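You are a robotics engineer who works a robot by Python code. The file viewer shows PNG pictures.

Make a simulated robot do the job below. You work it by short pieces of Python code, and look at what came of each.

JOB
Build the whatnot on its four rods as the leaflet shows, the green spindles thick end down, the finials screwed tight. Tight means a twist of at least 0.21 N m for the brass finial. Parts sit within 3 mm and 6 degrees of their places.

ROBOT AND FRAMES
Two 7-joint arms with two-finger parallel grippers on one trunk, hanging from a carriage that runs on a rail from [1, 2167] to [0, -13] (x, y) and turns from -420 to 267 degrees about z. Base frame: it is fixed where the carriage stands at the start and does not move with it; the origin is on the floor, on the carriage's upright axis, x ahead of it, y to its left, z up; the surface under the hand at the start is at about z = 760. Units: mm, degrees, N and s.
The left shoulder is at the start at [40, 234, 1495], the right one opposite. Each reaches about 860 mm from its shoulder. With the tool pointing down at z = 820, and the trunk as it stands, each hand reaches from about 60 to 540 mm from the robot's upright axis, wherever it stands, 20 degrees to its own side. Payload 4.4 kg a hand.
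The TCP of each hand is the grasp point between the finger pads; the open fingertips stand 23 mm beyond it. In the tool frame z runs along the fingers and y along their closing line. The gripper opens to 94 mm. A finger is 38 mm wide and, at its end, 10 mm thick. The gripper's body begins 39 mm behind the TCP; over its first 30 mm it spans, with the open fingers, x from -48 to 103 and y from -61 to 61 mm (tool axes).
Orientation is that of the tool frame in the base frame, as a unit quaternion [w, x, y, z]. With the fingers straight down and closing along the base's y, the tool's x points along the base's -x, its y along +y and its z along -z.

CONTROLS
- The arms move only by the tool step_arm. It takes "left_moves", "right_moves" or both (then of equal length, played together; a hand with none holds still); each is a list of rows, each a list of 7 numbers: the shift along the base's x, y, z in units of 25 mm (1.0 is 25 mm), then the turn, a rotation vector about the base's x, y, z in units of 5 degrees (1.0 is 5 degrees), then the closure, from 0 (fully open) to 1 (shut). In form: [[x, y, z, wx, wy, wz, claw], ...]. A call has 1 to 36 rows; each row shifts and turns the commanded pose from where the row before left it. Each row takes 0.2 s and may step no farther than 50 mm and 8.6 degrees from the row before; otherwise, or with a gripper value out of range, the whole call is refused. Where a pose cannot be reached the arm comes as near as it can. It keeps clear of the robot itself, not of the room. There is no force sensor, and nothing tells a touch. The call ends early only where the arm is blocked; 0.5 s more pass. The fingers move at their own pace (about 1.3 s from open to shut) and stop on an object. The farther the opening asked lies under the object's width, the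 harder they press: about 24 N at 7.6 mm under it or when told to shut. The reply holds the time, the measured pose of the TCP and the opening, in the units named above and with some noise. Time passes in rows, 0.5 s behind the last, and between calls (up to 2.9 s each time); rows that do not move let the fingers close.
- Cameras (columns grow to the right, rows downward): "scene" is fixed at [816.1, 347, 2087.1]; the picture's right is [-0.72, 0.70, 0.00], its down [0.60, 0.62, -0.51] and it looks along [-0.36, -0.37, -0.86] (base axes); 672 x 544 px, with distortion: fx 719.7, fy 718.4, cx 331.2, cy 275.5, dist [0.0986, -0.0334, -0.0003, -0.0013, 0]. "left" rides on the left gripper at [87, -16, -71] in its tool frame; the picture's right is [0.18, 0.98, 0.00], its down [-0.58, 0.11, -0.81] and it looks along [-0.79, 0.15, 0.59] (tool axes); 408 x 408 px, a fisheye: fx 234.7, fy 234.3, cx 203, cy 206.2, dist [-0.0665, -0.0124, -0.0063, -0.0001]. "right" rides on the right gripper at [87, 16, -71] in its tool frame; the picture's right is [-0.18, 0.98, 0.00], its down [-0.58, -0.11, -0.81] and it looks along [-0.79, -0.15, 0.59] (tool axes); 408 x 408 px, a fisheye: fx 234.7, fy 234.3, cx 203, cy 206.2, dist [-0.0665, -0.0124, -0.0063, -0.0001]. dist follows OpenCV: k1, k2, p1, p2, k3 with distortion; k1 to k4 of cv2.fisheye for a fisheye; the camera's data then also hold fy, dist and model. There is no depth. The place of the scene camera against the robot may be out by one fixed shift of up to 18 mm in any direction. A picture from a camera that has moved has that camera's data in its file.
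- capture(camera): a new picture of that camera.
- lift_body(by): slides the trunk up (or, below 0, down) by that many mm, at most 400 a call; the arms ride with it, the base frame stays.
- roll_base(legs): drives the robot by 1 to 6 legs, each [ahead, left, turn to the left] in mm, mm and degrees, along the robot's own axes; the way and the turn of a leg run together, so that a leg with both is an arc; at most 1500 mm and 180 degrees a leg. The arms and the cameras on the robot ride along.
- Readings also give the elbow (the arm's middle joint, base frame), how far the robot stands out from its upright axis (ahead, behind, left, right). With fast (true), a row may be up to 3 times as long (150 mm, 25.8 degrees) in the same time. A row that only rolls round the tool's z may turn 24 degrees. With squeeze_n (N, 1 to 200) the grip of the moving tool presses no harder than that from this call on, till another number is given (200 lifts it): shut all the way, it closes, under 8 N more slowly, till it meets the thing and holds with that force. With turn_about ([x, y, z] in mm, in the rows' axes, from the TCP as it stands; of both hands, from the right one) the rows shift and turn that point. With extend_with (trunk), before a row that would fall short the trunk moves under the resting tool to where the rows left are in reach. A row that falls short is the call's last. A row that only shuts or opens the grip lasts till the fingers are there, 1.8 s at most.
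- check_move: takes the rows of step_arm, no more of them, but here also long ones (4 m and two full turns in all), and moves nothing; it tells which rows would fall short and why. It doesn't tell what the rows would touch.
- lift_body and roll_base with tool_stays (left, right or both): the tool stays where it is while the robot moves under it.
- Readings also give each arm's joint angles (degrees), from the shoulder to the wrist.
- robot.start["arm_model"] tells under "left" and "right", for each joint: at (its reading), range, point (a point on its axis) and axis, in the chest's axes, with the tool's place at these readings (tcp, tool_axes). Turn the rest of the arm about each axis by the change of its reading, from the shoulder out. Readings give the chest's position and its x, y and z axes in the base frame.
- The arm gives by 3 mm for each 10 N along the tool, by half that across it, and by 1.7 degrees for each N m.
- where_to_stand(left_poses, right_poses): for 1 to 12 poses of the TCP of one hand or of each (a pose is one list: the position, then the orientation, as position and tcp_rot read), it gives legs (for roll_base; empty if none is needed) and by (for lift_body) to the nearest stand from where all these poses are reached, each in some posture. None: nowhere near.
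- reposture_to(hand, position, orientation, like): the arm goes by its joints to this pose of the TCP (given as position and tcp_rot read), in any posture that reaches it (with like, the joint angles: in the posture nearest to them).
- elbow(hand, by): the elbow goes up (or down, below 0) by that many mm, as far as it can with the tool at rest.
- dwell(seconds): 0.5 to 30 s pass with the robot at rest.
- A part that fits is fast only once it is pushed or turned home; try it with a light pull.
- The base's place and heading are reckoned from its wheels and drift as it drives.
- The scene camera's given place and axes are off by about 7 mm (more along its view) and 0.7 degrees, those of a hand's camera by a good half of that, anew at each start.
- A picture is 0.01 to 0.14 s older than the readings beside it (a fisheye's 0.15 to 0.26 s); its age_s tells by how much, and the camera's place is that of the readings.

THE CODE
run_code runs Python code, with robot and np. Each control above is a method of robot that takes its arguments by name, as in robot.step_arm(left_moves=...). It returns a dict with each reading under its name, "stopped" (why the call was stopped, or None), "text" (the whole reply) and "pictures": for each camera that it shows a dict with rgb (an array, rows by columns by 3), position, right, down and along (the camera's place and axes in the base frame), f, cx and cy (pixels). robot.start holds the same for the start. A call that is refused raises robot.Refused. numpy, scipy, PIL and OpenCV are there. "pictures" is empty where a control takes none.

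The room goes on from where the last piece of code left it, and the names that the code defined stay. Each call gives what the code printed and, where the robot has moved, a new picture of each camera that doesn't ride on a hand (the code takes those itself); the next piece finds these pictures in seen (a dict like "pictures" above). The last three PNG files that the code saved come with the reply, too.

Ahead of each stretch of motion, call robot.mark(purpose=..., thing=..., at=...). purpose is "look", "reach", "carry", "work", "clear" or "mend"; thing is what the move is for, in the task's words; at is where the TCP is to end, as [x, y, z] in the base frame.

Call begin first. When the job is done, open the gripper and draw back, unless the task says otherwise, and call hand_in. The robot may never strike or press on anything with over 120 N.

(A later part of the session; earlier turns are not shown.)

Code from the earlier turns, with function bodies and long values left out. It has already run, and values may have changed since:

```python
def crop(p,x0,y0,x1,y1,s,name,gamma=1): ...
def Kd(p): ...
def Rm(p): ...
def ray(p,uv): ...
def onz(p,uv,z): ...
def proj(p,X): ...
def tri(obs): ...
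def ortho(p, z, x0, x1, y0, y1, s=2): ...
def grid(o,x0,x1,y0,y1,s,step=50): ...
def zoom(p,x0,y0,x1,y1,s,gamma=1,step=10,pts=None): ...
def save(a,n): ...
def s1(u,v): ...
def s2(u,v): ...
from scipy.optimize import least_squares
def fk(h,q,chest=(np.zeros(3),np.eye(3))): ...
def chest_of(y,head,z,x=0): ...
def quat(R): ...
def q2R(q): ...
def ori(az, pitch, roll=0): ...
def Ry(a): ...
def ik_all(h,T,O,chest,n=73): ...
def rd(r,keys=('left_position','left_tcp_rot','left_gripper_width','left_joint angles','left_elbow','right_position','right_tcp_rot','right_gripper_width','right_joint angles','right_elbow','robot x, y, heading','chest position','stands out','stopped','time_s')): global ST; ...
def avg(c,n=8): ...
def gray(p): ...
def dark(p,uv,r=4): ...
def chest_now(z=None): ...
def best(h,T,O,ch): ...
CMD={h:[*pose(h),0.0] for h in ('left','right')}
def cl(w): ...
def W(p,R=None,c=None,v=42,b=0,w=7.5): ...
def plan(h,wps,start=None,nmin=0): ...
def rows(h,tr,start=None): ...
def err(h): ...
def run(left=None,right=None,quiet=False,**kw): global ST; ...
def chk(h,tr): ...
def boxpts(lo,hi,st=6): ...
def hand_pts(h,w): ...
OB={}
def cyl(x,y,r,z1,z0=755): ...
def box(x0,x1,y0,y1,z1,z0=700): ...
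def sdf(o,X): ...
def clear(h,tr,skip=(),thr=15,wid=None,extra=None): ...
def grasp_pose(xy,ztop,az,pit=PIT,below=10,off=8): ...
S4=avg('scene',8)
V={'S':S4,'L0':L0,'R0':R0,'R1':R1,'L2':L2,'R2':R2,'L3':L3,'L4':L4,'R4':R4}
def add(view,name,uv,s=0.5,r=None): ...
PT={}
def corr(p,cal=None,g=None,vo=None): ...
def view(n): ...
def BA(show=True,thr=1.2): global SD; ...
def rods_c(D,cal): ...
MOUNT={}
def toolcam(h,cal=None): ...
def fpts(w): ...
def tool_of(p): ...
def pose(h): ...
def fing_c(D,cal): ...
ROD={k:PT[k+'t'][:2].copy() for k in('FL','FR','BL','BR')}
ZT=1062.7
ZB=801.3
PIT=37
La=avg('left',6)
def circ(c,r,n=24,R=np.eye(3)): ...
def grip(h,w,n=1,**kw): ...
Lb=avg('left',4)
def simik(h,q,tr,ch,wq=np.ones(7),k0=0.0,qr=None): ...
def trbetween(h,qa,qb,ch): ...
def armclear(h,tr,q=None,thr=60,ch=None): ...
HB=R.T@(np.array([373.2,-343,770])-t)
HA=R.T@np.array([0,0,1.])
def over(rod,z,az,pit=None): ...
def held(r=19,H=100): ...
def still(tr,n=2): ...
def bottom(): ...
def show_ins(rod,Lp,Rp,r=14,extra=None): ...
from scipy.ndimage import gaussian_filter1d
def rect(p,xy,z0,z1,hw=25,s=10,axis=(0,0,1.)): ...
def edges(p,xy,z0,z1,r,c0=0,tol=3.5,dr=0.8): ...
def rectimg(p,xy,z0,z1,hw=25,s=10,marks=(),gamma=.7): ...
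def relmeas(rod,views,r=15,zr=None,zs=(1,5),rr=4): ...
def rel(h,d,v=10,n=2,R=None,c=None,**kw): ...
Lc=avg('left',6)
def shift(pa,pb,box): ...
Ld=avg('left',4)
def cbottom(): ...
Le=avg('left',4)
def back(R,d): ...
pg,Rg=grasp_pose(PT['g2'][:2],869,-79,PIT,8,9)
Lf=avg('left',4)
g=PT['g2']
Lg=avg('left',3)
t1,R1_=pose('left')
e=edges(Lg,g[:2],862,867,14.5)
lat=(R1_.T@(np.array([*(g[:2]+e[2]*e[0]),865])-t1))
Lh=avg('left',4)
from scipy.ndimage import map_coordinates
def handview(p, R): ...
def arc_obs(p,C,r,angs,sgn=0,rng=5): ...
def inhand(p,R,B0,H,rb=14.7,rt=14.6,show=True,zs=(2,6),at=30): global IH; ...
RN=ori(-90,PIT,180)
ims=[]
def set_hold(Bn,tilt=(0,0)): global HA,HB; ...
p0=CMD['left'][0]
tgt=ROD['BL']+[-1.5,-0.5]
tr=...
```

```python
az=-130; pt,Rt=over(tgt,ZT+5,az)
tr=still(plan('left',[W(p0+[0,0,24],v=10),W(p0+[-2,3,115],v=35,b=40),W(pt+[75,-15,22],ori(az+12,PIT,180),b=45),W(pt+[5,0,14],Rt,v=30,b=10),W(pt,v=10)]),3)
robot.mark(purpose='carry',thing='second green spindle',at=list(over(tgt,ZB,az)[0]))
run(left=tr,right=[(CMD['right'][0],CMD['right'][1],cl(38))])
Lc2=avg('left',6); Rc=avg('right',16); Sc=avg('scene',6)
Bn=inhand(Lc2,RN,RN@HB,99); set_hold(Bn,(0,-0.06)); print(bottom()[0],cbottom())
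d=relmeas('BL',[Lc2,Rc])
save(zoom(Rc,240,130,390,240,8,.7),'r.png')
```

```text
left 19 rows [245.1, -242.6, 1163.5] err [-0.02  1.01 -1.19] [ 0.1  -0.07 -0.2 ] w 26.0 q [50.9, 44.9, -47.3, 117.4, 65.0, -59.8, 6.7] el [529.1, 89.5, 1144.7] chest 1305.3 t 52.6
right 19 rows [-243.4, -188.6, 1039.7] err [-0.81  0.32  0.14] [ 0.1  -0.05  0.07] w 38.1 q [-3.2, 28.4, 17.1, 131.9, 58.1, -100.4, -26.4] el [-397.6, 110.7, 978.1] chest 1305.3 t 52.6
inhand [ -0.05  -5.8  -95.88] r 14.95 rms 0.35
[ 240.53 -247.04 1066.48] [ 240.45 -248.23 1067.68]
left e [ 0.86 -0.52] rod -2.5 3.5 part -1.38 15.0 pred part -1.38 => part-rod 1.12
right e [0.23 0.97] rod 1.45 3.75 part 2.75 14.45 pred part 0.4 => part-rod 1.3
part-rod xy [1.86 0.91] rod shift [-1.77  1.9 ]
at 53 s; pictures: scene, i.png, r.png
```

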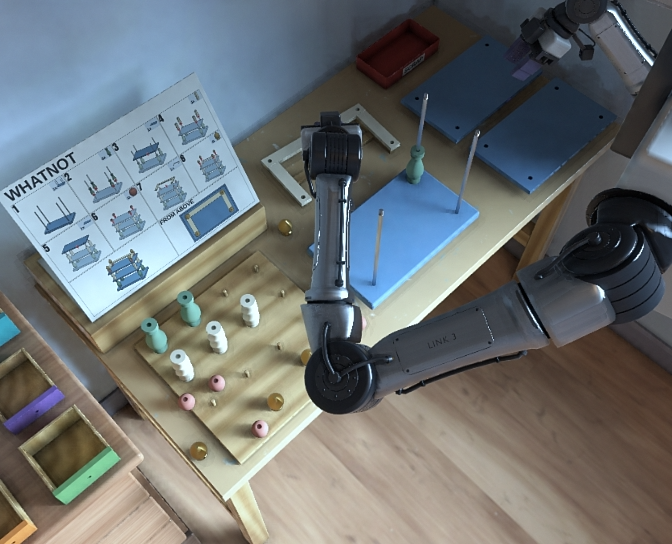

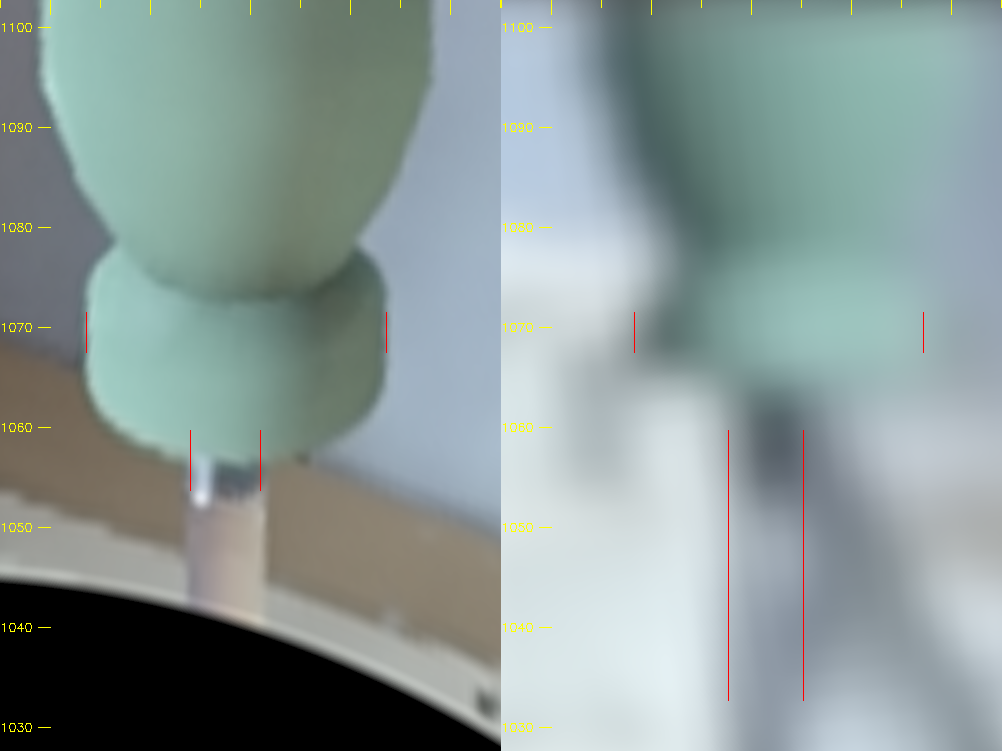

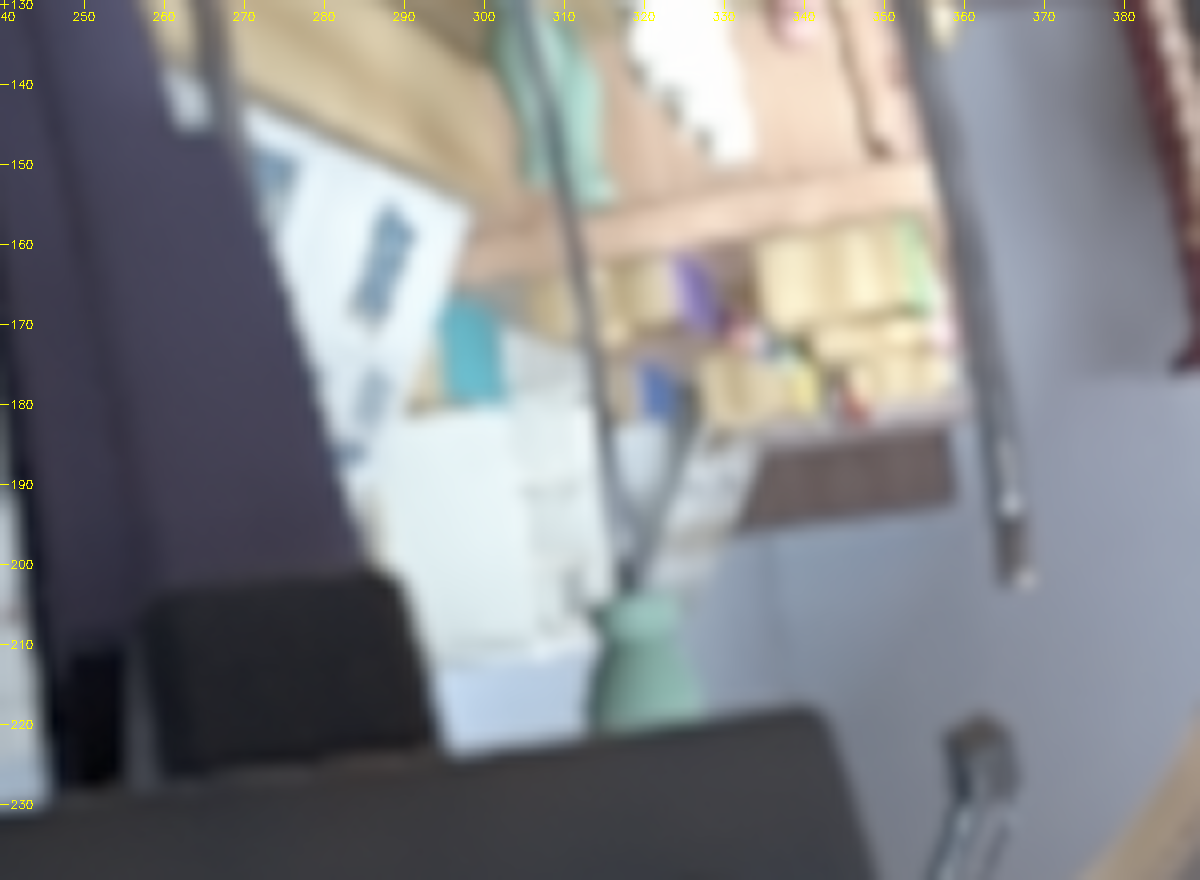

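```python
def cent(p,xy,z0,z1,fn,hw=28,c0=0,win=None):
    im,us,zs,e=rect(p,xy,z0,z1,hw=hw); g=fn(im).mean(0); m=np.abs(us-c0)<(win or hw)
    g=g[m];u=us[m]; bg=np.interp(u,[u[0],u[-1]],[g[:8].mean(),g[-8:].mean()]); w=g-bg; w=np.clip(w-0.3*w.max(),0,None)
    return round(float((w*u).sum()/w.sum()),2)
grn=lambda im:(im[...,1]-.6*im[...,0]-.4*im[...,2])/(im.sum(2)+30)
drk=lambda im:-im.mean(2)
def rightcheck(rod,p):
    print('rod',[cent(p,ROD[rod],z,z+15,drk,c0=1.5,win=11) for z in (960,980,1000,1015)],'part',[cent(p,ROD[rod],z,z+6,grn,hw=32) for z in (1067,1075,1085,1092)])
rightcheck('BL',Rc)
rel('left',[-1.6,-0.7,-1.2],v=5,n=2)
Lc2=avg('left',6); Rc=avg('right',16); print(bottom()[0],cbottom())
d=relmeas('BL',[Lc2,Rc],zr=None); print(edges(Lc2,ROD['BL'],1044,1050,4)); rightcheck('BL',Rc)
```

```text
rod [1.25, 1.51, 2.03, 1.25] part [4.24, 4.12, 3.96, 4.24]
left 3 rows [244.3, -243.2, 1161.4] err [ 1.71  0.14 -2.25] [ 0.18 -0.02 -0.07] w 26.0 q [50.9, 44.7, -47.4, 117.3, 64.8, -59.7, 6.7] el [530.0, 88.1, 1145.2] chest 1305.3 t 53.3
[ 240.58 -248.48 1064.21] [ 238.85 -248.93 1066.48]
left e [ 0.85 -0.52] rod -1.2 3.3 part -0.57 14.8 pred part -0.57 => part-rod 0.63
right e [0.23 0.97] rod 1.8 3.9 part 2.01 15.8 pred part -0.99 => part-rod 0.21
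part-rod xy [0.75 0.04] rod shift [-0.24  1.9 ]
(-1.3500000000000076, 3.9499999999999975, array([ 0.85, -0.52]))
rod [1.46, 1.44, 2.33, 1.52] part [3.72, 3.42, 3.26, 3.25]
at 53 s; pictures: scene, i.png
```

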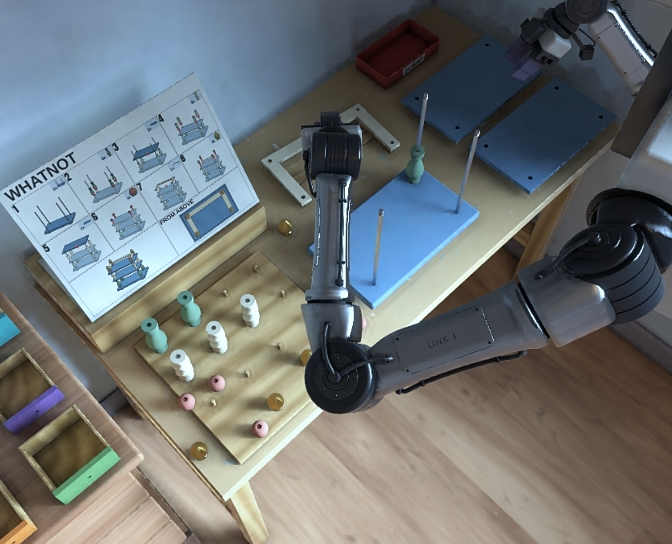

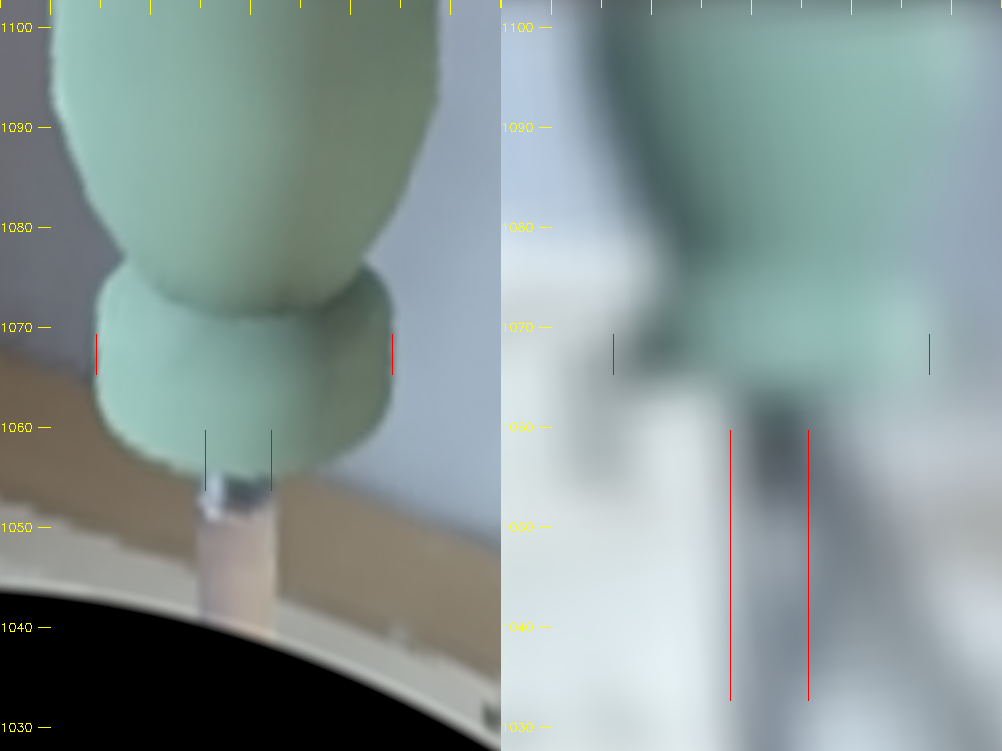

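```python
def insert(dxy,dz=-9,pre=0.5):
    p=CMD['left'][0]; R=CMD['left'][1]; c=CMD['left'][2]
    tr=[(p+[*dxy,-pre],R,c)]+[(p+[*dxy,z],R,c) for z in np.linspace(-pre-1,dz,4)]
    run(left=still(tr,1))
insert([-1.0,-0.4])
Ld=avg('left',4); Rd=avg('right',8); print(bottom()[0],cbottom()); inhand(Ld,RN,RN@HB,99)
d=relmeas('BL',[Ld,Rd],zr=(1040,1046))
```

```text
left 6 rows [243.2, -245.9, 1152.2] err [ 0.2  -0.02 -1.5 ] [ 0.16  0.01 -0.08] w 26.0 q [50.0, 44.4, -47.8, 116.9, 64.0, -58.9, 6.4] el [523.1, 85.1, 1142.1] chest 1305.3 t 54.6
[ 238.02 -249.09 1055.97] [ 237.85 -249.33 1057.48]
inhand [ -0.01  -5.73 -95.9 ] r 14.95 rms 0.51
left e [ 0.86 -0.51] rod -2.25 3.95 part -2.45 14.55 pred part -2.5 => part-rod -0.2
right e [0.23 0.97] rod 0.95 3.95 part -1.26 14.4 pred part -2.16 => part-rod -2.21
part-rod xy [-1.37 -1.95] rod shift [-1.79  1.39]
at 55 s; pictures: scene, i.png
```

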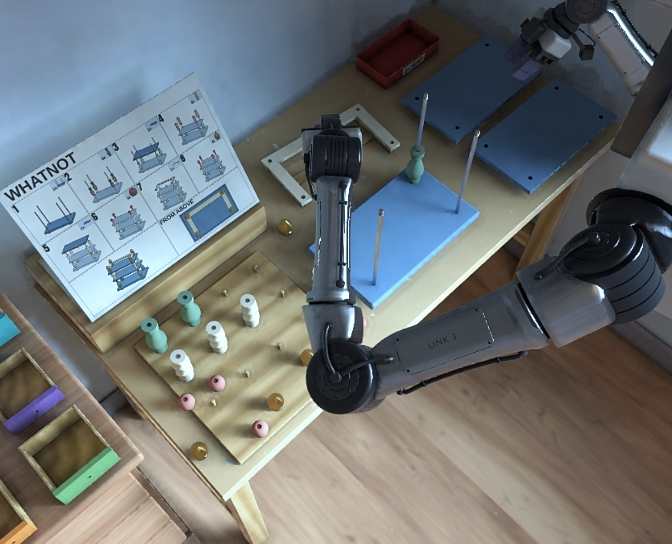

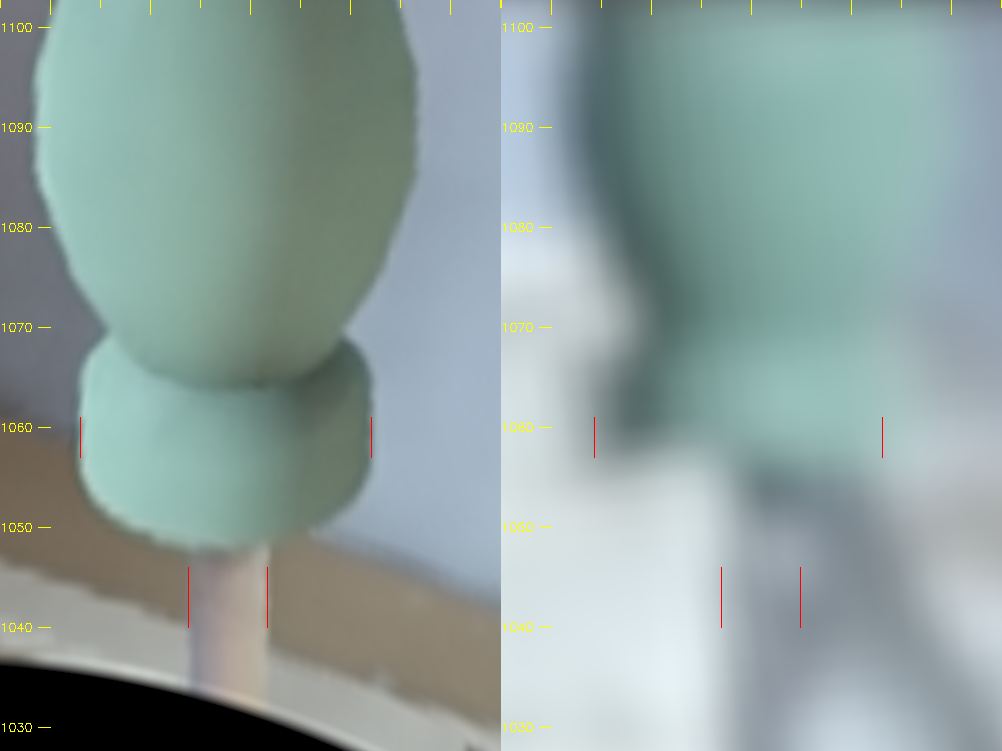

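```python
def lower(zb,dxy=(0,0),v=22):
    dz=zb-cbottom()[2]; p=CMD['left'][0]
    tr=plan('left',[W(p+[*dxy,-15],v=12),W(p+[*dxy,dz+12],v=v),W(p+[*dxy,dz],v=6)])
    run(left=still(tr,1))
lower(ZB+2.3,(0.4,0.7))
Le=avg('left',4); Se=avg('scene',6); print(bottom()[0]); inhand(Le,RN,RN@HB,99)
print('base shift',shift(S4,Se,(455,195,485,230)))
save(zoom(Le,100,0,330,240,3),'i.png')
OB['gBL']=cyl(*ROD['BL'],19,901)
p0,R0_,_=CMD['left']; st=(p0,R0_,cl(56))
pg,Rg=grasp_pose(PT['g3'][:2],869,-79,PIT,8.5,9.5); pg+=[0,0,0.8]
pre=pg+back(Rg,14)+[0,0,62]
tr=plan('left',[W(p0+back(R0_,48)+[0,0,14],v=25,b=20),W([375,-205,955],ori(-110,PIT,180),b=60),W(pre+back(Rg,30)+[-20,0,22],ori(-83,PIT,180),b=40),W(pre,Rg,v=30,b=10),W(pg+back(Rg,3)+[0,0,25],v=22,b=12),W(pg,v=12)],start=st)
print(len(tr)); armclear('left',tr); clear('left',[st]+tr,thr=22)
```

```text
left 16 rows [242.1, -244.6, 897.6] err [ 0.69 -0.1  -0.41] [ 0.06 -0.05 -0.07] w 26.0 q [32.1, 39.1, -58.1, 95.1, 57.6, -31.1, -12.4] el [485.2, 134.0, 1052.9] chest 1304.8 t 58.1
[ 239.02 -248.62  803.18]
inhand [  0.    -5.51 -95.94] r 14.95 rms 0.95
base shift (array([ 0.01, -0.02], dtype=float32), 1.0)
15
arm: {('FL', 'fore'): (47, 0)} margins [ 87.  59.  90.  38. 106.  77. 149.] end q [ 33.  36. -37.  60.  36. -25.  15.] elbow [ 479.  116. 1056.]
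clear: {('BL', 'fing'): (22.0, 1), ('gBL', 'fing'): (7.0, 1), ('BL', 'rail'): (18.8, 0), ('BL', 'box'): (8.7, 0), ('w1', 'cam'): (19.4, 0), ('g3', 'fing'): (9.0, 12), ('w2', 'cam'): (17.3, 15), ('w3', 'cam'): (17.0, 15), ('w3', 'palm'): (19.5, 15), ('w3', 'rail'): (21.6, 15)}
at 58 s; pictures: scene, i.png
```

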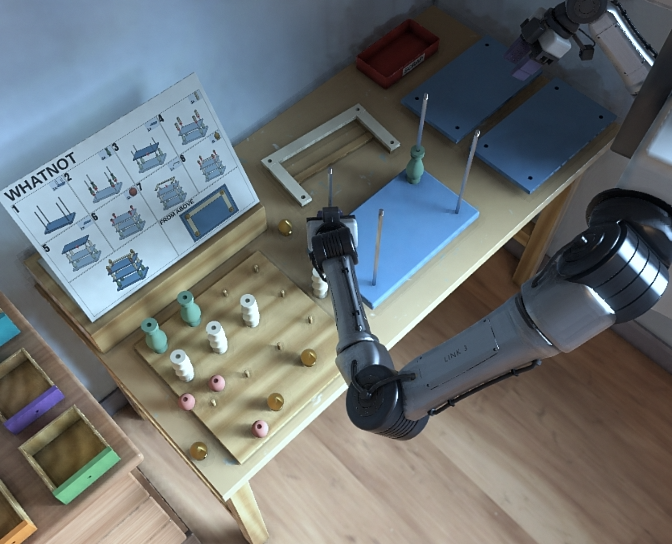

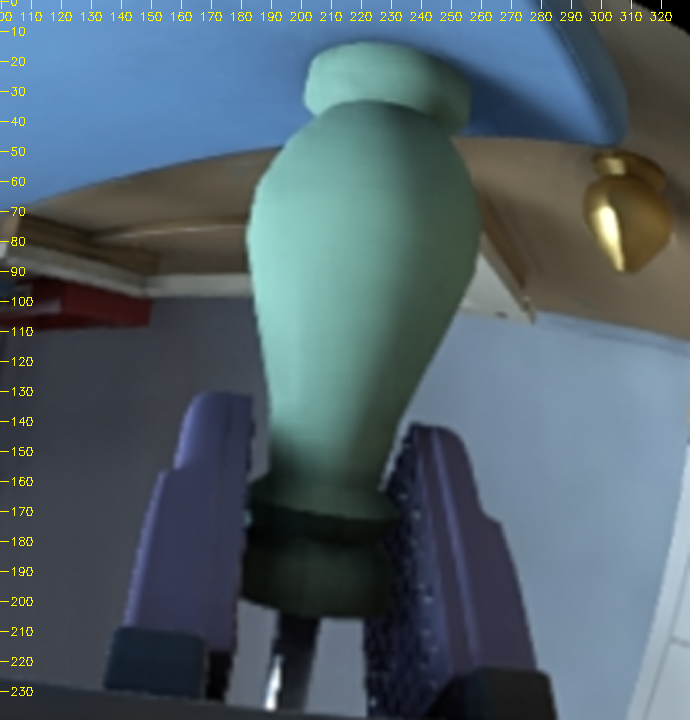

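```python
robot.mark(purpose='clear',thing='second green spindle',at=list(p0+back(R0_,48)+[0,0,14]))
grip('left',56)
Lr=avg('left',3); Bn=inhand(Lr,RN,RN@HB+[0,0,-2],99); t,R=tool_of(Lr); print('rest',t+R@RN.T@Bn)
robot.mark(purpose='reach',thing='third green spindle',at=list(pg))
run(left=still(tr,1))
def grasp_check(H,B0,close_w,name=None,rb=14.7,rt=14.6,**kw):
    Lg=avg('left',3); Bn=inhand(Lg,RN,B0,H,rb,rt,**kw); a=IH; t,R=tool_of(Lg); print('part at',t+R@RN.T@Bn,'tilt',RN@R.T@[0,0,57.3])
    if abs(Bn[0])<1.6:
        grip('left',close_w); Lh=avg('left',3); Bn=inhand(Lh,RN,Bn,H,rb,rt,**kw); set_hold(Bn,(0,(RN@R.T@[0,0,57.3])[1])); save(np.hstack([a,IH]),'i.png')
    else: print('NOT CLOSED'); save(a,'i.png')
grasp_check(99,[0,-7,-96],18)
```

```text
left 1 rows [242.0, -244.5, 897.5] err [ 0.59  0.01 -0.49] [ 0.06 -0.03 -0.08] w 55.7 q [32.0, 39.1, -58.1, 95.1, 57.6, -31.0, -12.4] el [483.9, 132.3, 1053.4] chest 1304.8 t 59.1
inhand [  0.06  -5.55 -97.31] r 15.0 rms 0.22
rest [ 239.14 -248.4   801.67]
left 16 rows [552.3, -322.3, 865.6] err [-0.23 -0.77 -2.67] [-0.21  0.37 -0.15] w 55.7 q [33.4, 35.5, -36.6, 58.7, 37.2, -24.4, 12.8] el [474.8, 114.9, 1056.4] chest 1304.8 t 62.5
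inhand [  1.86  -5.21 -94.51] r 14.3 rms 0.59
part at [ 554.01 -327.34  769.84] tilt [-0.4  -0.14 57.3 ]
NOT CLOSED
at 63 s; pictures: scene, i.png
```

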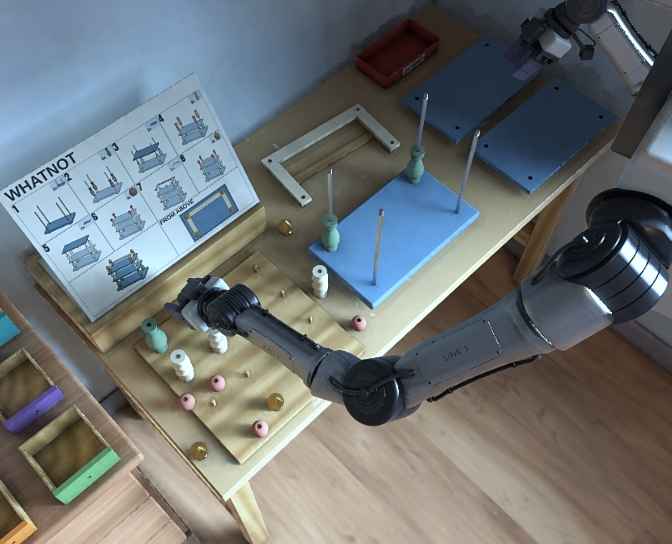

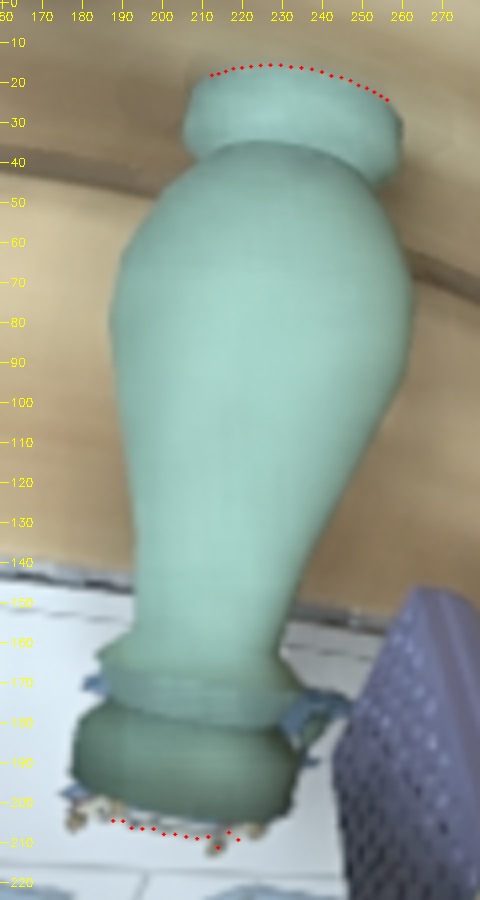

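```python
def close_at(dn,w):
    p,R,c=CMD['left']; q=p+R@RN.T@np.array(dn,float)
    run(left=[(q,R,c),(q,R,cl(w))])
close_at([1.6,0,0],18)
Lh=avg('left',3); t,R=tool_of(Lh); tl=(RN@R.T@[0,0,57.3])[1]
set_hold(inhand(Lh,RN,[0,-7.5,-95],99),(0,tl)); print(tl); save(IH,'i.png')
del OB['g3']
p0=CMD['left'][0]; tgt=np.array([-20.8,-118.5])
for az in (-90,-105,-120):
    pt,Rt=over(tgt,ZT+5,az)
    tr=plan('left',[W(p0+[0,0,24],v=10),W(p0+[-2,3,100],v=35,b=45),W([330,-215,pt[2]+28],ori(-92,PIT,180),b=90),W(pt+[15,-3,22],Rt,b=18),W(pt,v=12)])
    dn=plan('left',[W(over(tgt,ZB+1,az)[0])],start=tr[-1])
    print(az,len(tr)); q=armclear('left',tr); armclear('left',dn,q); clear('left',tr,wid=27,extra=held(),thr=20); clear('left',dn,wid=56,thr=25)
```

```text
left 2 rows [553.9, -322.9, 864.9] err [ 0.21 -0.43 -0.89] [-0.26  0.22 -0.1 ] w 25.8 q [33.5, 35.7, -36.7, 58.5, 37.7, -24.3, 12.5] el [476.7, 117.8, 1058.6] chest 1304.8 t 63.6
inhand [ -0.23  -6.94 -94.59] r 14.6 rms 0.52
-0.21594169940349145
-90 24
arm: {('FL', 'fore'): (38, 21), ('FL', 'elb'): (10, 21), ('FL', 'up'): (25, 21)} margins [ 96.  19.  74.   5. 128. -10. 108.] end q [  49.   -4.  -73.  129.   -2. -123.   64.] elbow [ 240.  -30. 1068.]
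arm: {('FL', 'fore'): (50, 0), ('FL', 'elb'): (22, 0), ('FL', 'up'): (37, 0)} margins [ 99.  20.  54.  15. 144.  -6.  89.] end q [ 33.   8. -93. 106. -20. -89.  83.] elbow [303.  67. 990.]
clear: {('w2', 'cam'): (18.9, 2), ('w3', 'cam'): (16.1, 0), ('board', 'part'): (6.3, 0), ('table', 'part'): (17.3, 0), ('FR', 'part'): (12.9, 23)}
clear: {('FR', 'fing'): (21.2, 7), ('FR', 'rail'): (22.8, 7), ('FR', 'box'): (12.7, 7)}
-105 24
arm: {('FL', 'elb'): (23, 21), ('FL', 'fore'): (51, 21), ('FL', 'up'): (38, 21)} margins [ 96.  24.  77.   4. 128.   1. 116.] end q [  48.    1.  -70.  133.    6. -112.   56.] elbow [ 273.  -22. 1061.]
arm: {('FL', 'elb'): (38, 0), ('FL', 'up'): (53, 0)} margins [ 97.  25.  58.  11. 146.   6. 102.] end q [ 31.  13. -89. 110. -18. -74.  70.] elbow [334.  86. 987.]
clear: {('w2', 'cam'): (18.9, 2), ('w3', 'cam'): (16.1, 0), ('board', 'part'): (6.3, 0), ('table', 'part'): (17.3, 0), ('FR', 'part'): (12.9, 23)}
clear: {('FR', 'fing'): (21.4, 1), ('FR', 'rail'): (22.0, 7), ('FR', 'box'): (11.9, 4)}
-120 24
arm: {('FL', 'elb'): (47, 21)} margins [ 96.  29.  81.   4. 128.  13. 126.] end q [  47.    6.  -66.  135.   16. -100.   46.] elbow [ 305.  -13. 1057.]
arm: {} margins [ 93.  30.  66.   9. 150.  18. 121.] end q [ 27.  17. -81. 111. -10. -59.  51.] elbow [355. 112. 980.]
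clear: {('w2', 'cam'): (18.9, 2), ('w3', 'cam'): (16.1, 0), ('board', 'part'): (6.3, 0), ('table', 'part'): (17.3, 0), ('FR', 'part'): (12.9, 23)}
clear: {('FR', 'fing'): (21.8, 1), ('FR', 'rail'): (21.3, 7), ('FR', 'box'): (11.2, 7)}
at 64 s; pictures: scene, i.png
```

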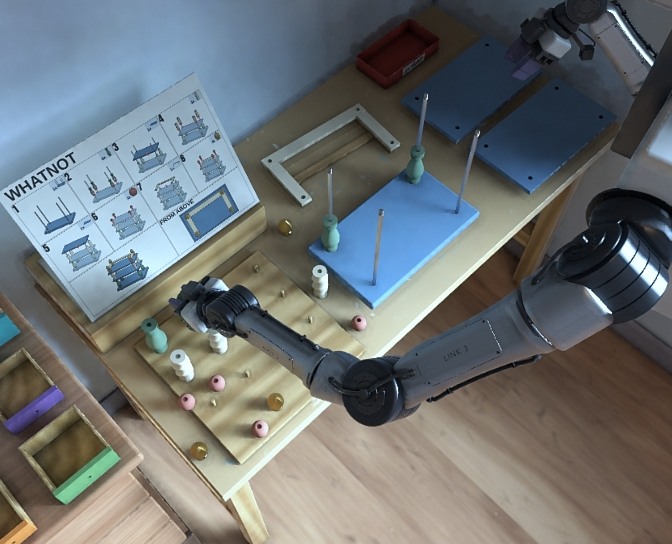

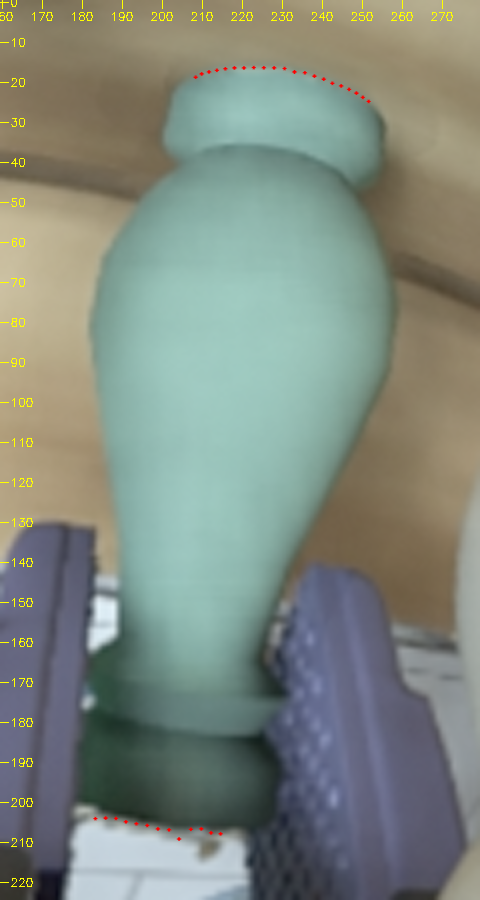

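```python
az=-125; pt,Rt=over(tgt,ZT+5,az)
tr=still(plan('left',[W(p0+[0,0,24],v=10),W(p0+[-2,3,100],v=35,b=45),W([330,-270,pt[2]+26],ori(-100,PIT,180),b=90),W(pt+[16,-8,20],Rt,b=18),W(pt,v=12)]),3)
armclear('left',tr); clear('left',tr,wid=27,extra=held(),thr=20); chk('left',tr)
robot.mark(purpose='carry',thing='third green spindle',at=list(over(tgt,ZB,az)[0]))
run(left=tr)
Lc3=avg('left',6); Rc=avg('right',12)
Bn=inhand(Lc3,RN,RN@HB,99); set_hold(Bn,(0,tl)); print(bottom()[0],cbottom())
d=relmeas('FR',[Lc3,Rc]); print(edges(Lc3,ROD['FR'],1045,1050,4))
```

```text
arm: {('FL', 'elb'): (56, 22)} margins [ 99.  30.  82.   7. 122.  19. 129.] end q [ 47.   7. -65. 135.  21. -96.  43.] elbow [ 317.  -12. 1060.]
clear: {('w2', 'cam'): (18.9, 2), ('w3', 'cam'): (16.1, 0), ('board', 'part'): (6.3, 0), ('table', 'part'): (17.3, 0), ('FR', 'part'): (13.0, 23)}
check: every row is in reach
left 27 rows [-16.6, -113.5, 1160.2] err [ 0.15 -0.33 -1.64] [ 0.06  0.03 -0.03] w 25.7 q [47.0, 7.8, -65.0, 135.5, 20.7, -95.4, 43.0] el [317.6, -8.7, 1061.2] chest 1303.7 t 69.1
inhand [ -0.1   -7.14 -94.84] r 15.1 rms 0.18
[ -20.72 -118.96 1065.8 ] [ -20.81 -118.75 1067.45]
left e [ 0.9  -0.43] rod -2.6 3.8 part -2.16 14.8 pred part -2.26 => part-rod 0.44
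right e [0. 1.] rod 1.85 3.95 part 1.8 14.9 pred part -1.0 => part-rod -0.05
part-rod xy [ 0.46 -0.05] rod shift [-1.99  1.86]
(-2.600000000000003, 3.8999999999999977, array([ 0.9 , -0.43]))
at 69 s; pictures: scene, i.png
```

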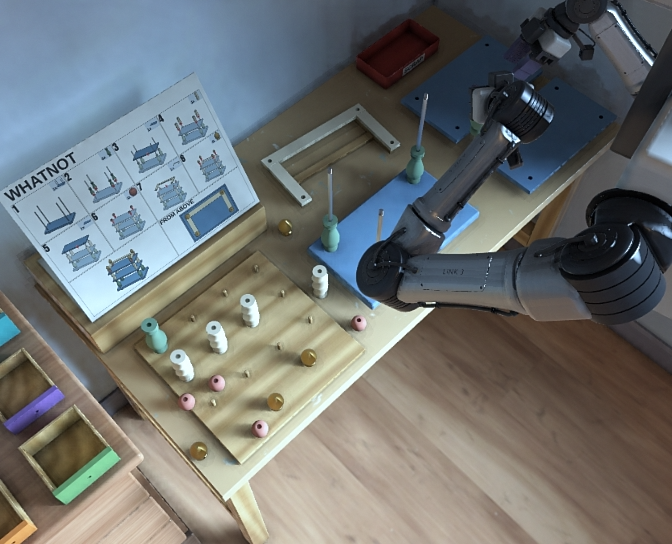

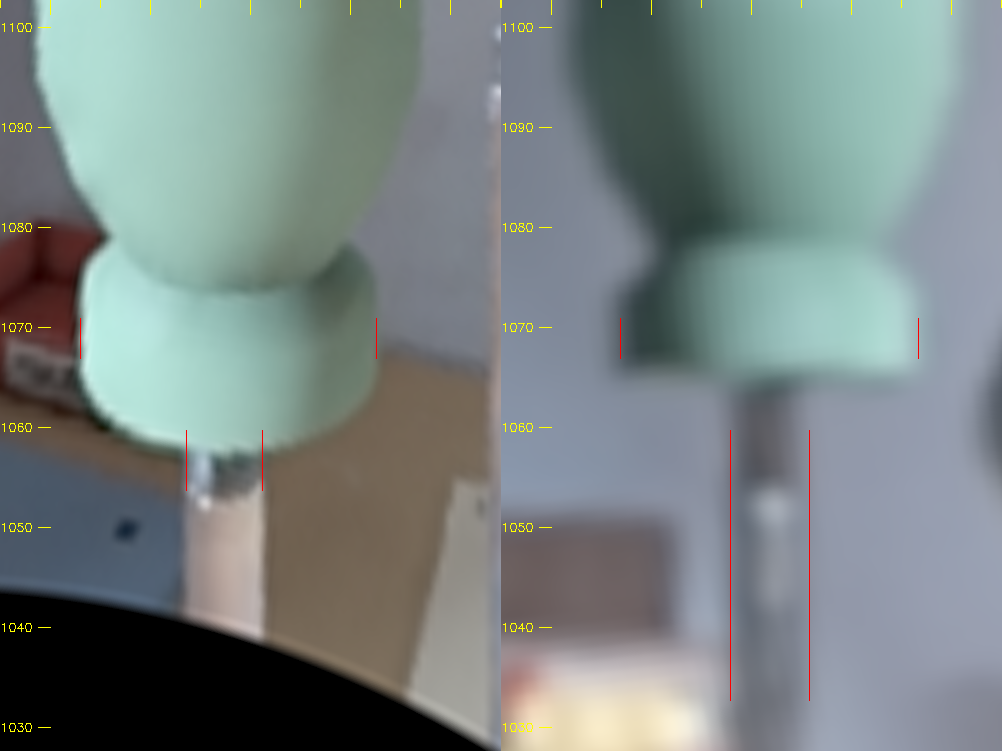

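```python
def thread(dxy,zb,H=99,rb=14.7,rt=14.6,**kw):
    B0=RN@HB; insert(dxy)
    Ld=avg('left',3); Bn=inhand(Ld,RN,B0,H,rb,rt,**kw); b=bottom()[0]; print('bottom',b,cbottom(),'slip',Bn-B0)
    if np.abs(Bn-B0).max()>0.9 or b[2]>cbottom()[2]+1.2: print('NOT IN'); save(IH,'i.png'); return False
    lower(zb); Le=avg('left',3); print(bottom()[0]); inhand(Le,RN,B0,H,rb,rt,**kw); save(zoom(Le,100,0,330,240,3),'i.png')
    print('base shift',shift(S4,avg('scene',4),(462,200,485,228)))
    return True
ok=thread([-0.4,0],ZB+2.5)
OB['gFR']=cyl(*ROD['FR'],19,901)
p0,R0_,_=CMD['left']; st=(p0,R0_,cl(56))
pg,Rg=grasp_pose(PT['g4'][:2]+[1,0.5],869,-79,PIT,8.5,9.5); pg+=[0,0,1.5]
pre=pg+back(Rg,14)+[0,0,62]
tr=plan('left',[W(p0+back(R0_,45)+[0,0,10],v=25,b=20),W([235,-35,945],ori(-112,PIT,180),b=60),W([330,-55,955],ori(-100,PIT,180),b=45),W(pre+back(Rg,45)+[-20,0,24],ori(-82,PIT,180),b=40),W(pre,Rg,v=30,b=10),W(pg+back(Rg,3)+[0,0,25],v=22,b=12),W(pg,v=12)],start=st)
print(len(tr)); armclear('left',tr); clear('left',[st]+tr,thr=22)
```

```text
left 6 rows [-17.1, -112.6, 1152.5] err [-1.4   0.62 -0.44] [ 0.05 -0.1  -0.09] w 25.7 q [46.1, 8.3, -65.8, 135.1, 19.7, -94.2, 42.8] el [318.7, -5.5, 1057.3] chest 1303.7 t 70.4
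inhand [ -0.1   -7.13 -94.83] r 15.1 rms 0.34
bottom [ -22.46 -118.03 1058.  ] [ -21.21 -118.75 1058.45] slip [-0.    0.01  0.  ]
left 16 rows [-15.7, -113.2, 897.3] err [-0.41 -0.94 -1.79] [0.02 0.17 0.01] w 25.6 q [26.3, 18.6, -79.3, 111.3, -4.9, -54.8, 44.6] el [363.0, 120.4, 980.1] chest 1304.1 t 73.7
[ -21.89 -119.66  802.02]
inhand [  0.15  -6.45 -93.39] r 15.0 rms 0.38
base shift (array([-11.42,   6.1 ], dtype=float32), 0.8)
25
arm: {} margins [ 81.  43.  32.   8.  89.  57. 102.] end q [  65.   40. -115.   39.   52.    6.   57.] elbow [ 509.   42. 1165.]
clear: {('FR', 'fing'): (21.7, 1), ('gFR', 'fing'): (6.7, 1), ('FR', 'rail'): (20.8, 0), ('FR', 'box'): (10.8, 0), ('g4', 'fing'): (7.9, 22), ('w3', 'cam'): (18.5, 25), ('w4', 'cam'): (16.4, 25), ('b2', 'cam'): (16.2, 25), ('w4', 'palm'): (20.2, 25)}
at 74 s; pictures: scene, i.png
```

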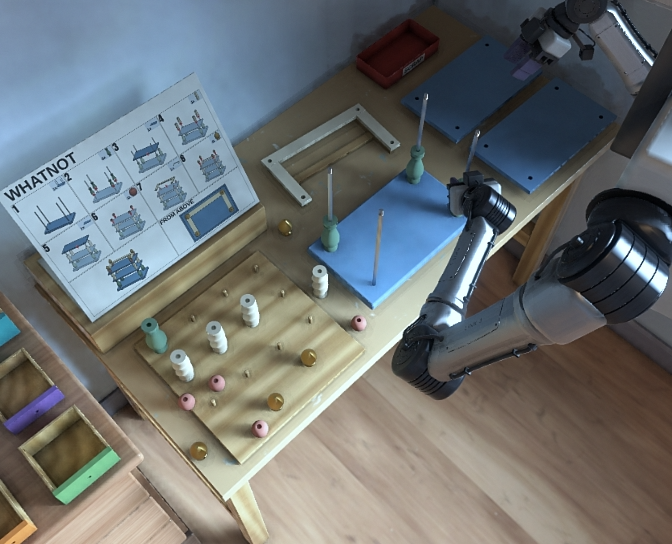

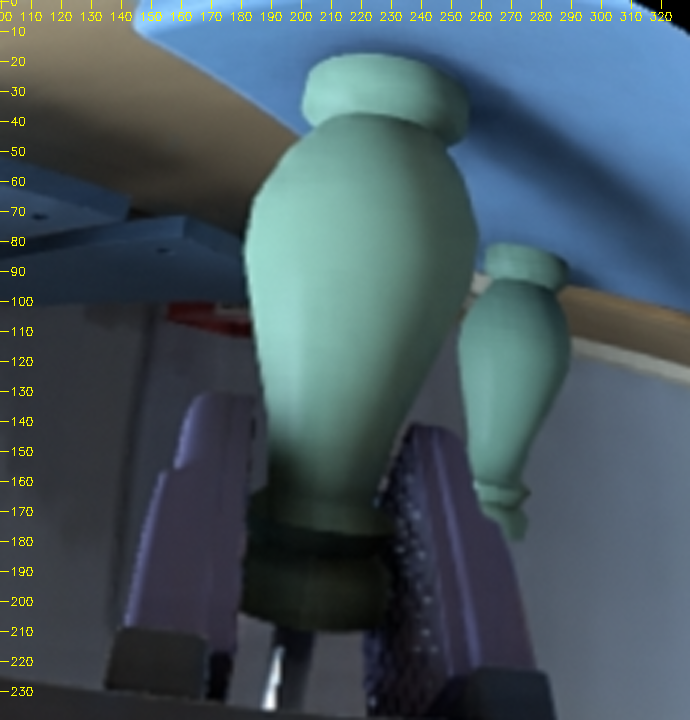

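```python
Se=avg('scene',6); print('base shift',shift(S4,Se,(360,290,388,315)),shift(S4,Se,(372,203,390,225)),shift(S4,Se,(418,88,434,104)),shift(S4,Se,(470,124,486,140)))
q=armclear('left',tr)
tgt=np.array([238.8,-118.5])
for az in (-140,-150,-160):
    pt,Rt=over(tgt,ZT+5,az)
    t2=plan('left',[W(pg+[0,0,24],v=10),W(pg+[-2,3,100],v=35,b=45),W([400,-215,pt[2]+24],ori(-115,PIT,180),b=90),W(pt+[14,-8,20],Rt,b=18),W(pt,v=12)],start=tr[-1])
    dn=plan('left',[W(over(tgt,ZB+1,az)[0])],start=t2[-1])
    print(az,len(t2)); q2=armclear('left',t2,q); armclear('left',dn,q2); clear('left',dn,wid=56,thr=25)
```

```text
base shift (array([-0.2 , -0.03], dtype=float32), 0.98) None (array([-0.02, -0.14], dtype=float32), 0.99) (array([ 0.06, -0.07], dtype=float32), 0.99)
arm: {} margins [ 81.  43.  32.   8.  89.  57. 102.] end q [  65.   40. -115.   39.   52.    6.   57.] elbow [ 509.   42. 1165.]
-140 20
arm: {} margins [ 60.  64.  29.   6.  84.  88. 116.] end q [ 105.   66. -117.  138.   68.  -25.   20.] elbow [ 598.  161. 1337.]
arm: {} margins [ 68.  79.  30.   7. 101.  91. 136.] end q [  55.   56. -103.  113.   19.  -11.   36.] elbow [ 564.  141. 1164.]
clear: {('FL', 'fing'): (22.6, 7), ('FL', 'rail'): (20.8, 3), ('FL', 'box'): (10.7, 7)}
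-150 21
arm: {} margins [ 59.  64.  28.  11.  59.  88. 116.] end q [ 107.   65. -119.  133.   97.  -23.  -14.] elbow [ 596.  158. 1343.]
arm: {} margins [ 65.  75.  22.  11.  70.  94. 159.] end q [  70.   52. -121.  110.   62.    1.   -6.] elbow [ 560.   97. 1205.]
clear: {('FL', 'fing'): (23.1, 7), ('FL', 'rail'): (20.6, 7), ('FL', 'box'): (10.4, 4)}
-160 22
arm: {} margins [ 60.  64.  29.  15.  42.  82. 116.] end q [ 102.   65. -113.  129.  118.  -30.  -40.] elbow [ 596.  152. 1331.]
arm: {} margins [70. 77. 31. 16. 40. 87. 96.] end q [  60.   54. -105.  106.  124.  -17.  -76.] elbow [ 561.  120. 1176.]
clear: {('FL', 'fing'): (23.6, 7), ('FL', 'rail'): (20.4, 3), ('FL', 'box'): (10.3, 7)}
at 74 s; pictures: none, as the robot has not moved
```

```python
robot.mark(purpose='clear',thing='third green spindle',at=list(p0+back(R0_,45)+[0,0,10]))
grip('left',56)
Lr=avg('left',3); Bn=inhand(Lr,RN,RN@HB+[0,0,0],99); t,R=tool_of(Lr); print('rest',t+R@RN.T@Bn)
robot.mark(purpose='reach',thing='fourth green spindle',at=list(pg))
run(left=still(tr,1))
Lg=avg('left',3); Bn=inhand(Lg,RN,[0,-7,-96],99); save(IH,'i.png')
```

```text
left 1 rows [-15.7, -113.2, 897.2] err [-0.43 -0.94 -1.79] [0.01 0.16 0.01] w 55.4 q [26.3, 18.6, -79.3, 111.3, -5.0, -54.8, 44.6] el [363.0, 120.4, 980.1] chest 1304.1 t 74.7
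inhand [  0.13  -6.33 -96.72] r 15.0 rms 0.29
rest [ -21.24 -119.14  800.14]
left 26 rows [636.6, -322.7, 866.4] err [-0.61 -1.39 -0.71] [-0.07  0.34  0.02] w 55.4 q [69.0, 37.5, -129.5, 37.5, 74.0, 10.2, 46.4] el [501.6, 29.4, 1178.4] chest 1303.9 t 80.1
inhand [  0.73  -7.16 -97.95] r 14.6 rms 0.31
at 80 s; pictures: scene, i.png
```

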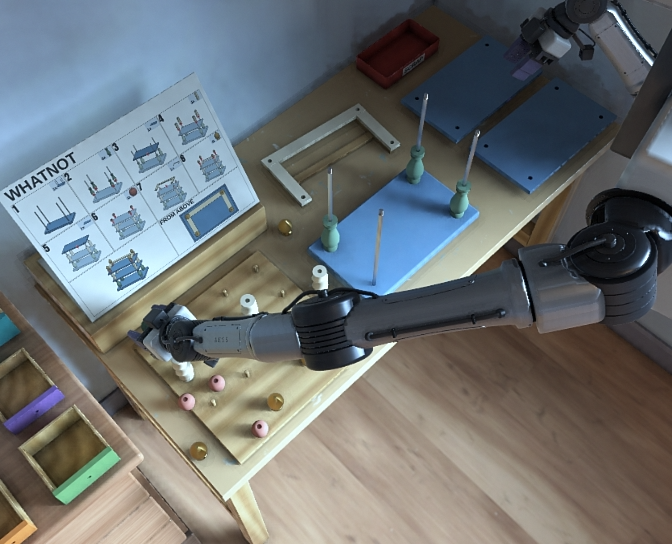

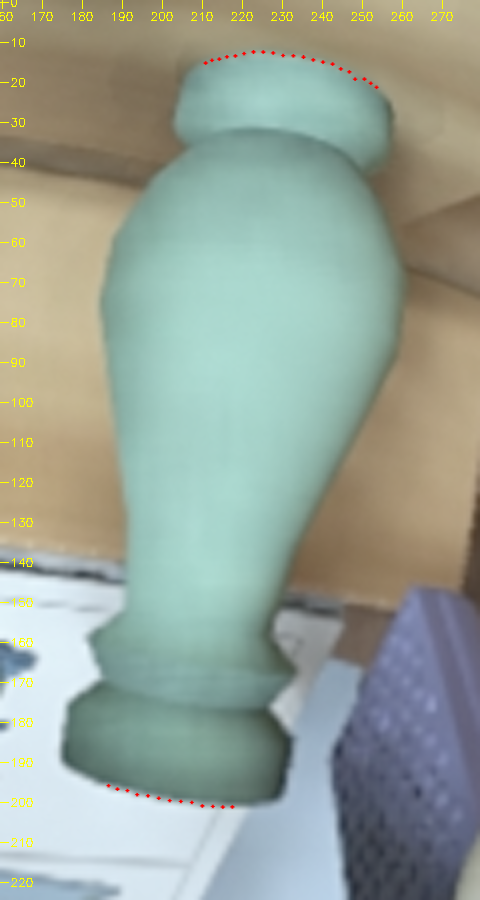

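```python
close_at([0.6,0,-1.5],18)
Lh=avg('left',3); t,R=tool_of(Lh); tl=(RN@R.T@[0,0,57.3])[1]
set_hold(inhand(Lh,RN,Bn+[-.6,0,1.5],99),(0,tl)); print(tl); save(IH,'i.png')
del OB['g4']; p0=CMD['left'][0]
for az in (-143,-155):
    pt,Rt=over(tgt,ZT+5,az)
    tr=plan('left',[W(p0+[0,0,24],v=10),W(p0+[-2,3,100],v=35,b=45),W([400,-215,pt[2]+24],ori(-115,PIT,180),b=90),W(pt+[14,-8,20],Rt,b=18),W(pt,v=12)])
    dn=plan('left',[W(over(tgt,ZB+1,az)[0],v=22)],start=tr[-1])
    print(az,len(tr)); q2=armclear('left',tr); armclear('left',dn,q2); clear('left',tr,wid=27,extra=held(),thr=20)
    print(np.round([a[0] for a in simik('left',q2,dn,chest_now())])[::2])
```

```text
left 2 rows [639.0, -322.2, 864.9] err [-1.19 -0.37 -2.34] [-0.12  0.36  0.02] w 25.7 q [68.7, 37.3, -130.0, 36.9, 73.7, 10.5, 47.3] el [498.0, 30.6, 1171.9] chest 1303.9 t 81.1
inhand [ -0.21  -8.29 -93.86] r 14.55 rms 0.31
-0.04894876027084021
-143 20
arm: {} margins [ 86.  62.  20.   8.  78.  79. 129.] end q [ 81.  68. -90. 136.  78. -34.   5.] elbow [ 601.  171. 1279.]
arm: {} margins [ 90.  79.  49.   8.  88.  82. 165.] end q [ 51.  57. -98. 112.  47. -11.   6.] elbow [ 564.  150. 1156.]
clear: {('w3', 'cam'): (19.1, 2), ('w4', 'cam'): (16.1, 0), ('b2', 'cam'): (19.5, 0), ('board', 'part'): (6.2, 0), ('table', 'part'): (17.2, 0), ('FL', 'part'): (13.0, 19)}
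[[ 80.  68. -90. 136.  76. -33.   6.]
 [ 75.  67. -93. 134.  70. -30.   6.]
 [ 70.  66. -95. 132.  63. -26.   7.]
 [ 65.  64. -96. 128.  58. -22.   7.]
 [ 61.  62. -97. 124.  53. -19.   7.]
 [ 56.  60. -97. 119.  50. -15.   7.]
 [ 52.  57. -97. 114.  47. -12.   6.]]
-155 21
arm: {} margins [ 86.  62.  20.  13.  58.  76. 129.] end q [ 81.  67. -88. 131. 101. -37. -23.] elbow [ 600.  166. 1277.]
arm: {} margins [ 91.  79.  50.  13.  60.  79. 115.] end q [ 52.  56. -95. 108. 104. -17. -57.] elbow [ 562.  144. 1155.]
clear: {('w3', 'cam'): (19.1, 2), ('w4', 'cam'): (16.1, 0), ('b2', 'cam'): (19.7, 0), ('board', 'part'): (6.3, 0), ('table', 'part'): (17.3, 0), ('FL', 'part'): (13.1, 20)}
[[ 79.  67. -88. 131. 100. -36. -23.]
 [ 75.  66. -91. 129.  97. -32. -26.]
 [ 71.  65. -93. 127.  94. -28. -29.]
 [ 67.  64. -95. 123.  93. -25. -33.]
 [ 63.  61. -97. 119.  94. -21. -38.]
 [ 59.  59. -97. 115.  97. -18. -45.]
 [ 53.  56. -96. 109. 102. -17. -54.]]
at 81 s; pictures: scene, i.png
```

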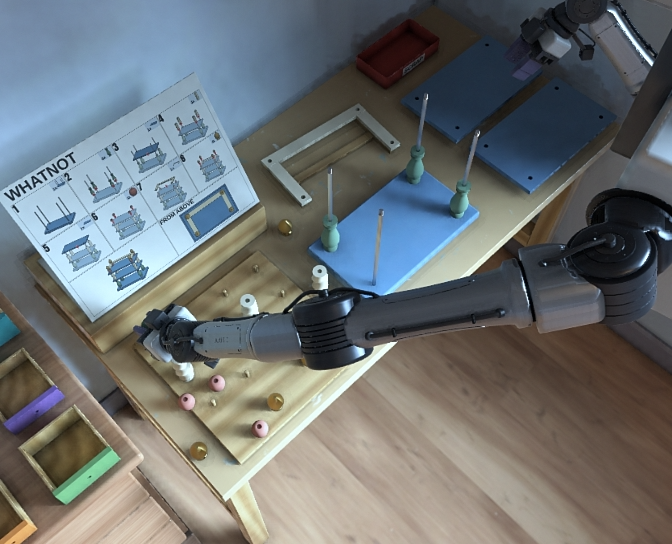

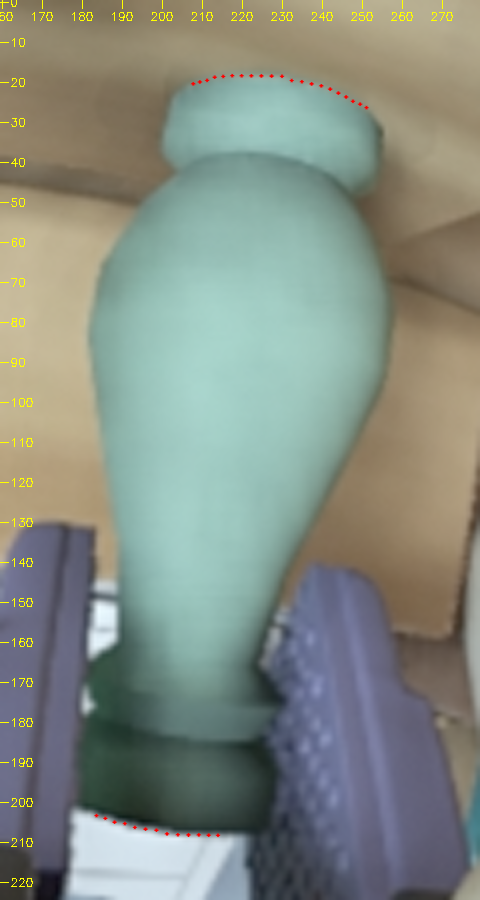

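```python
az=-142; pt,Rt=over(tgt,ZT+5.5,az)
tr=still(plan('left',[W(p0+[0,0,24],v=10),W(p0+[-2,3,100],v=35,b=45),W([400,-215,pt[2]+24],ori(-115,PIT,180),b=90),W(pt+[14,-8,20],Rt,b=18),W(pt,v=12)]),3)
chk('left',tr)
robot.mark(purpose='carry',thing='fourth green spindle',at=list(over(tgt,ZB,az)[0]))
run(left=tr)
Lc4=avg('left',6); Rc=avg('right',16)
Bn=inhand(Lc4,RN,RN@HB,99); set_hold(Bn,(0,tl)); print(bottom()[0],cbottom())
d=relmeas('FL',[Lc4,Rc]); print(edges(Lc4,ROD['FL'],1045,1050,4),edges(Rc,ROD['FR'],1033,1060,4),edges(Rc,ROD['FL'],1085,1095,18.5,c0=1.5))
```

```text
check: every row is in reach
left 23 rows [245.8, -115.7, 1160.7] err [ 0.08 -1.16 -3.01] [ 0.19 -0.07 -0.21] w 25.8 q [84.5, 68.3, -93.1, 136.4, 76.7, -33.1, 7.7] el [601.7, 169.4, 1284.7] chest 1302.7 t 85.9
inhand [  0.1   -7.99 -93.96] r 15.1 rms 0.57
[ 239.4  -119.39 1065.06] [ 239.23 -118.56 1068.1 ]
left e [ 0.73 -0.69] rod -1.15 3.65 part -0.74 14.8 pred part -0.74 => part-rod 0.41
right e [0. 1.] rod -2.3 3.2 part 2.05 15.25 pred part -1.4 => part-rod 4.35
part-rod xy [4.68 4.34] rod shift [-3.76 -2.29]
(-1.4000000000000075, 3.9999999999999973, array([ 0.73, -0.69])) (1.0999999999999837, 3.3, array([0., 1.])) (0.2500000000000018, 17.950000000000003, array([0., 1.]))
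at 86 s; pictures: scene, i.png
```

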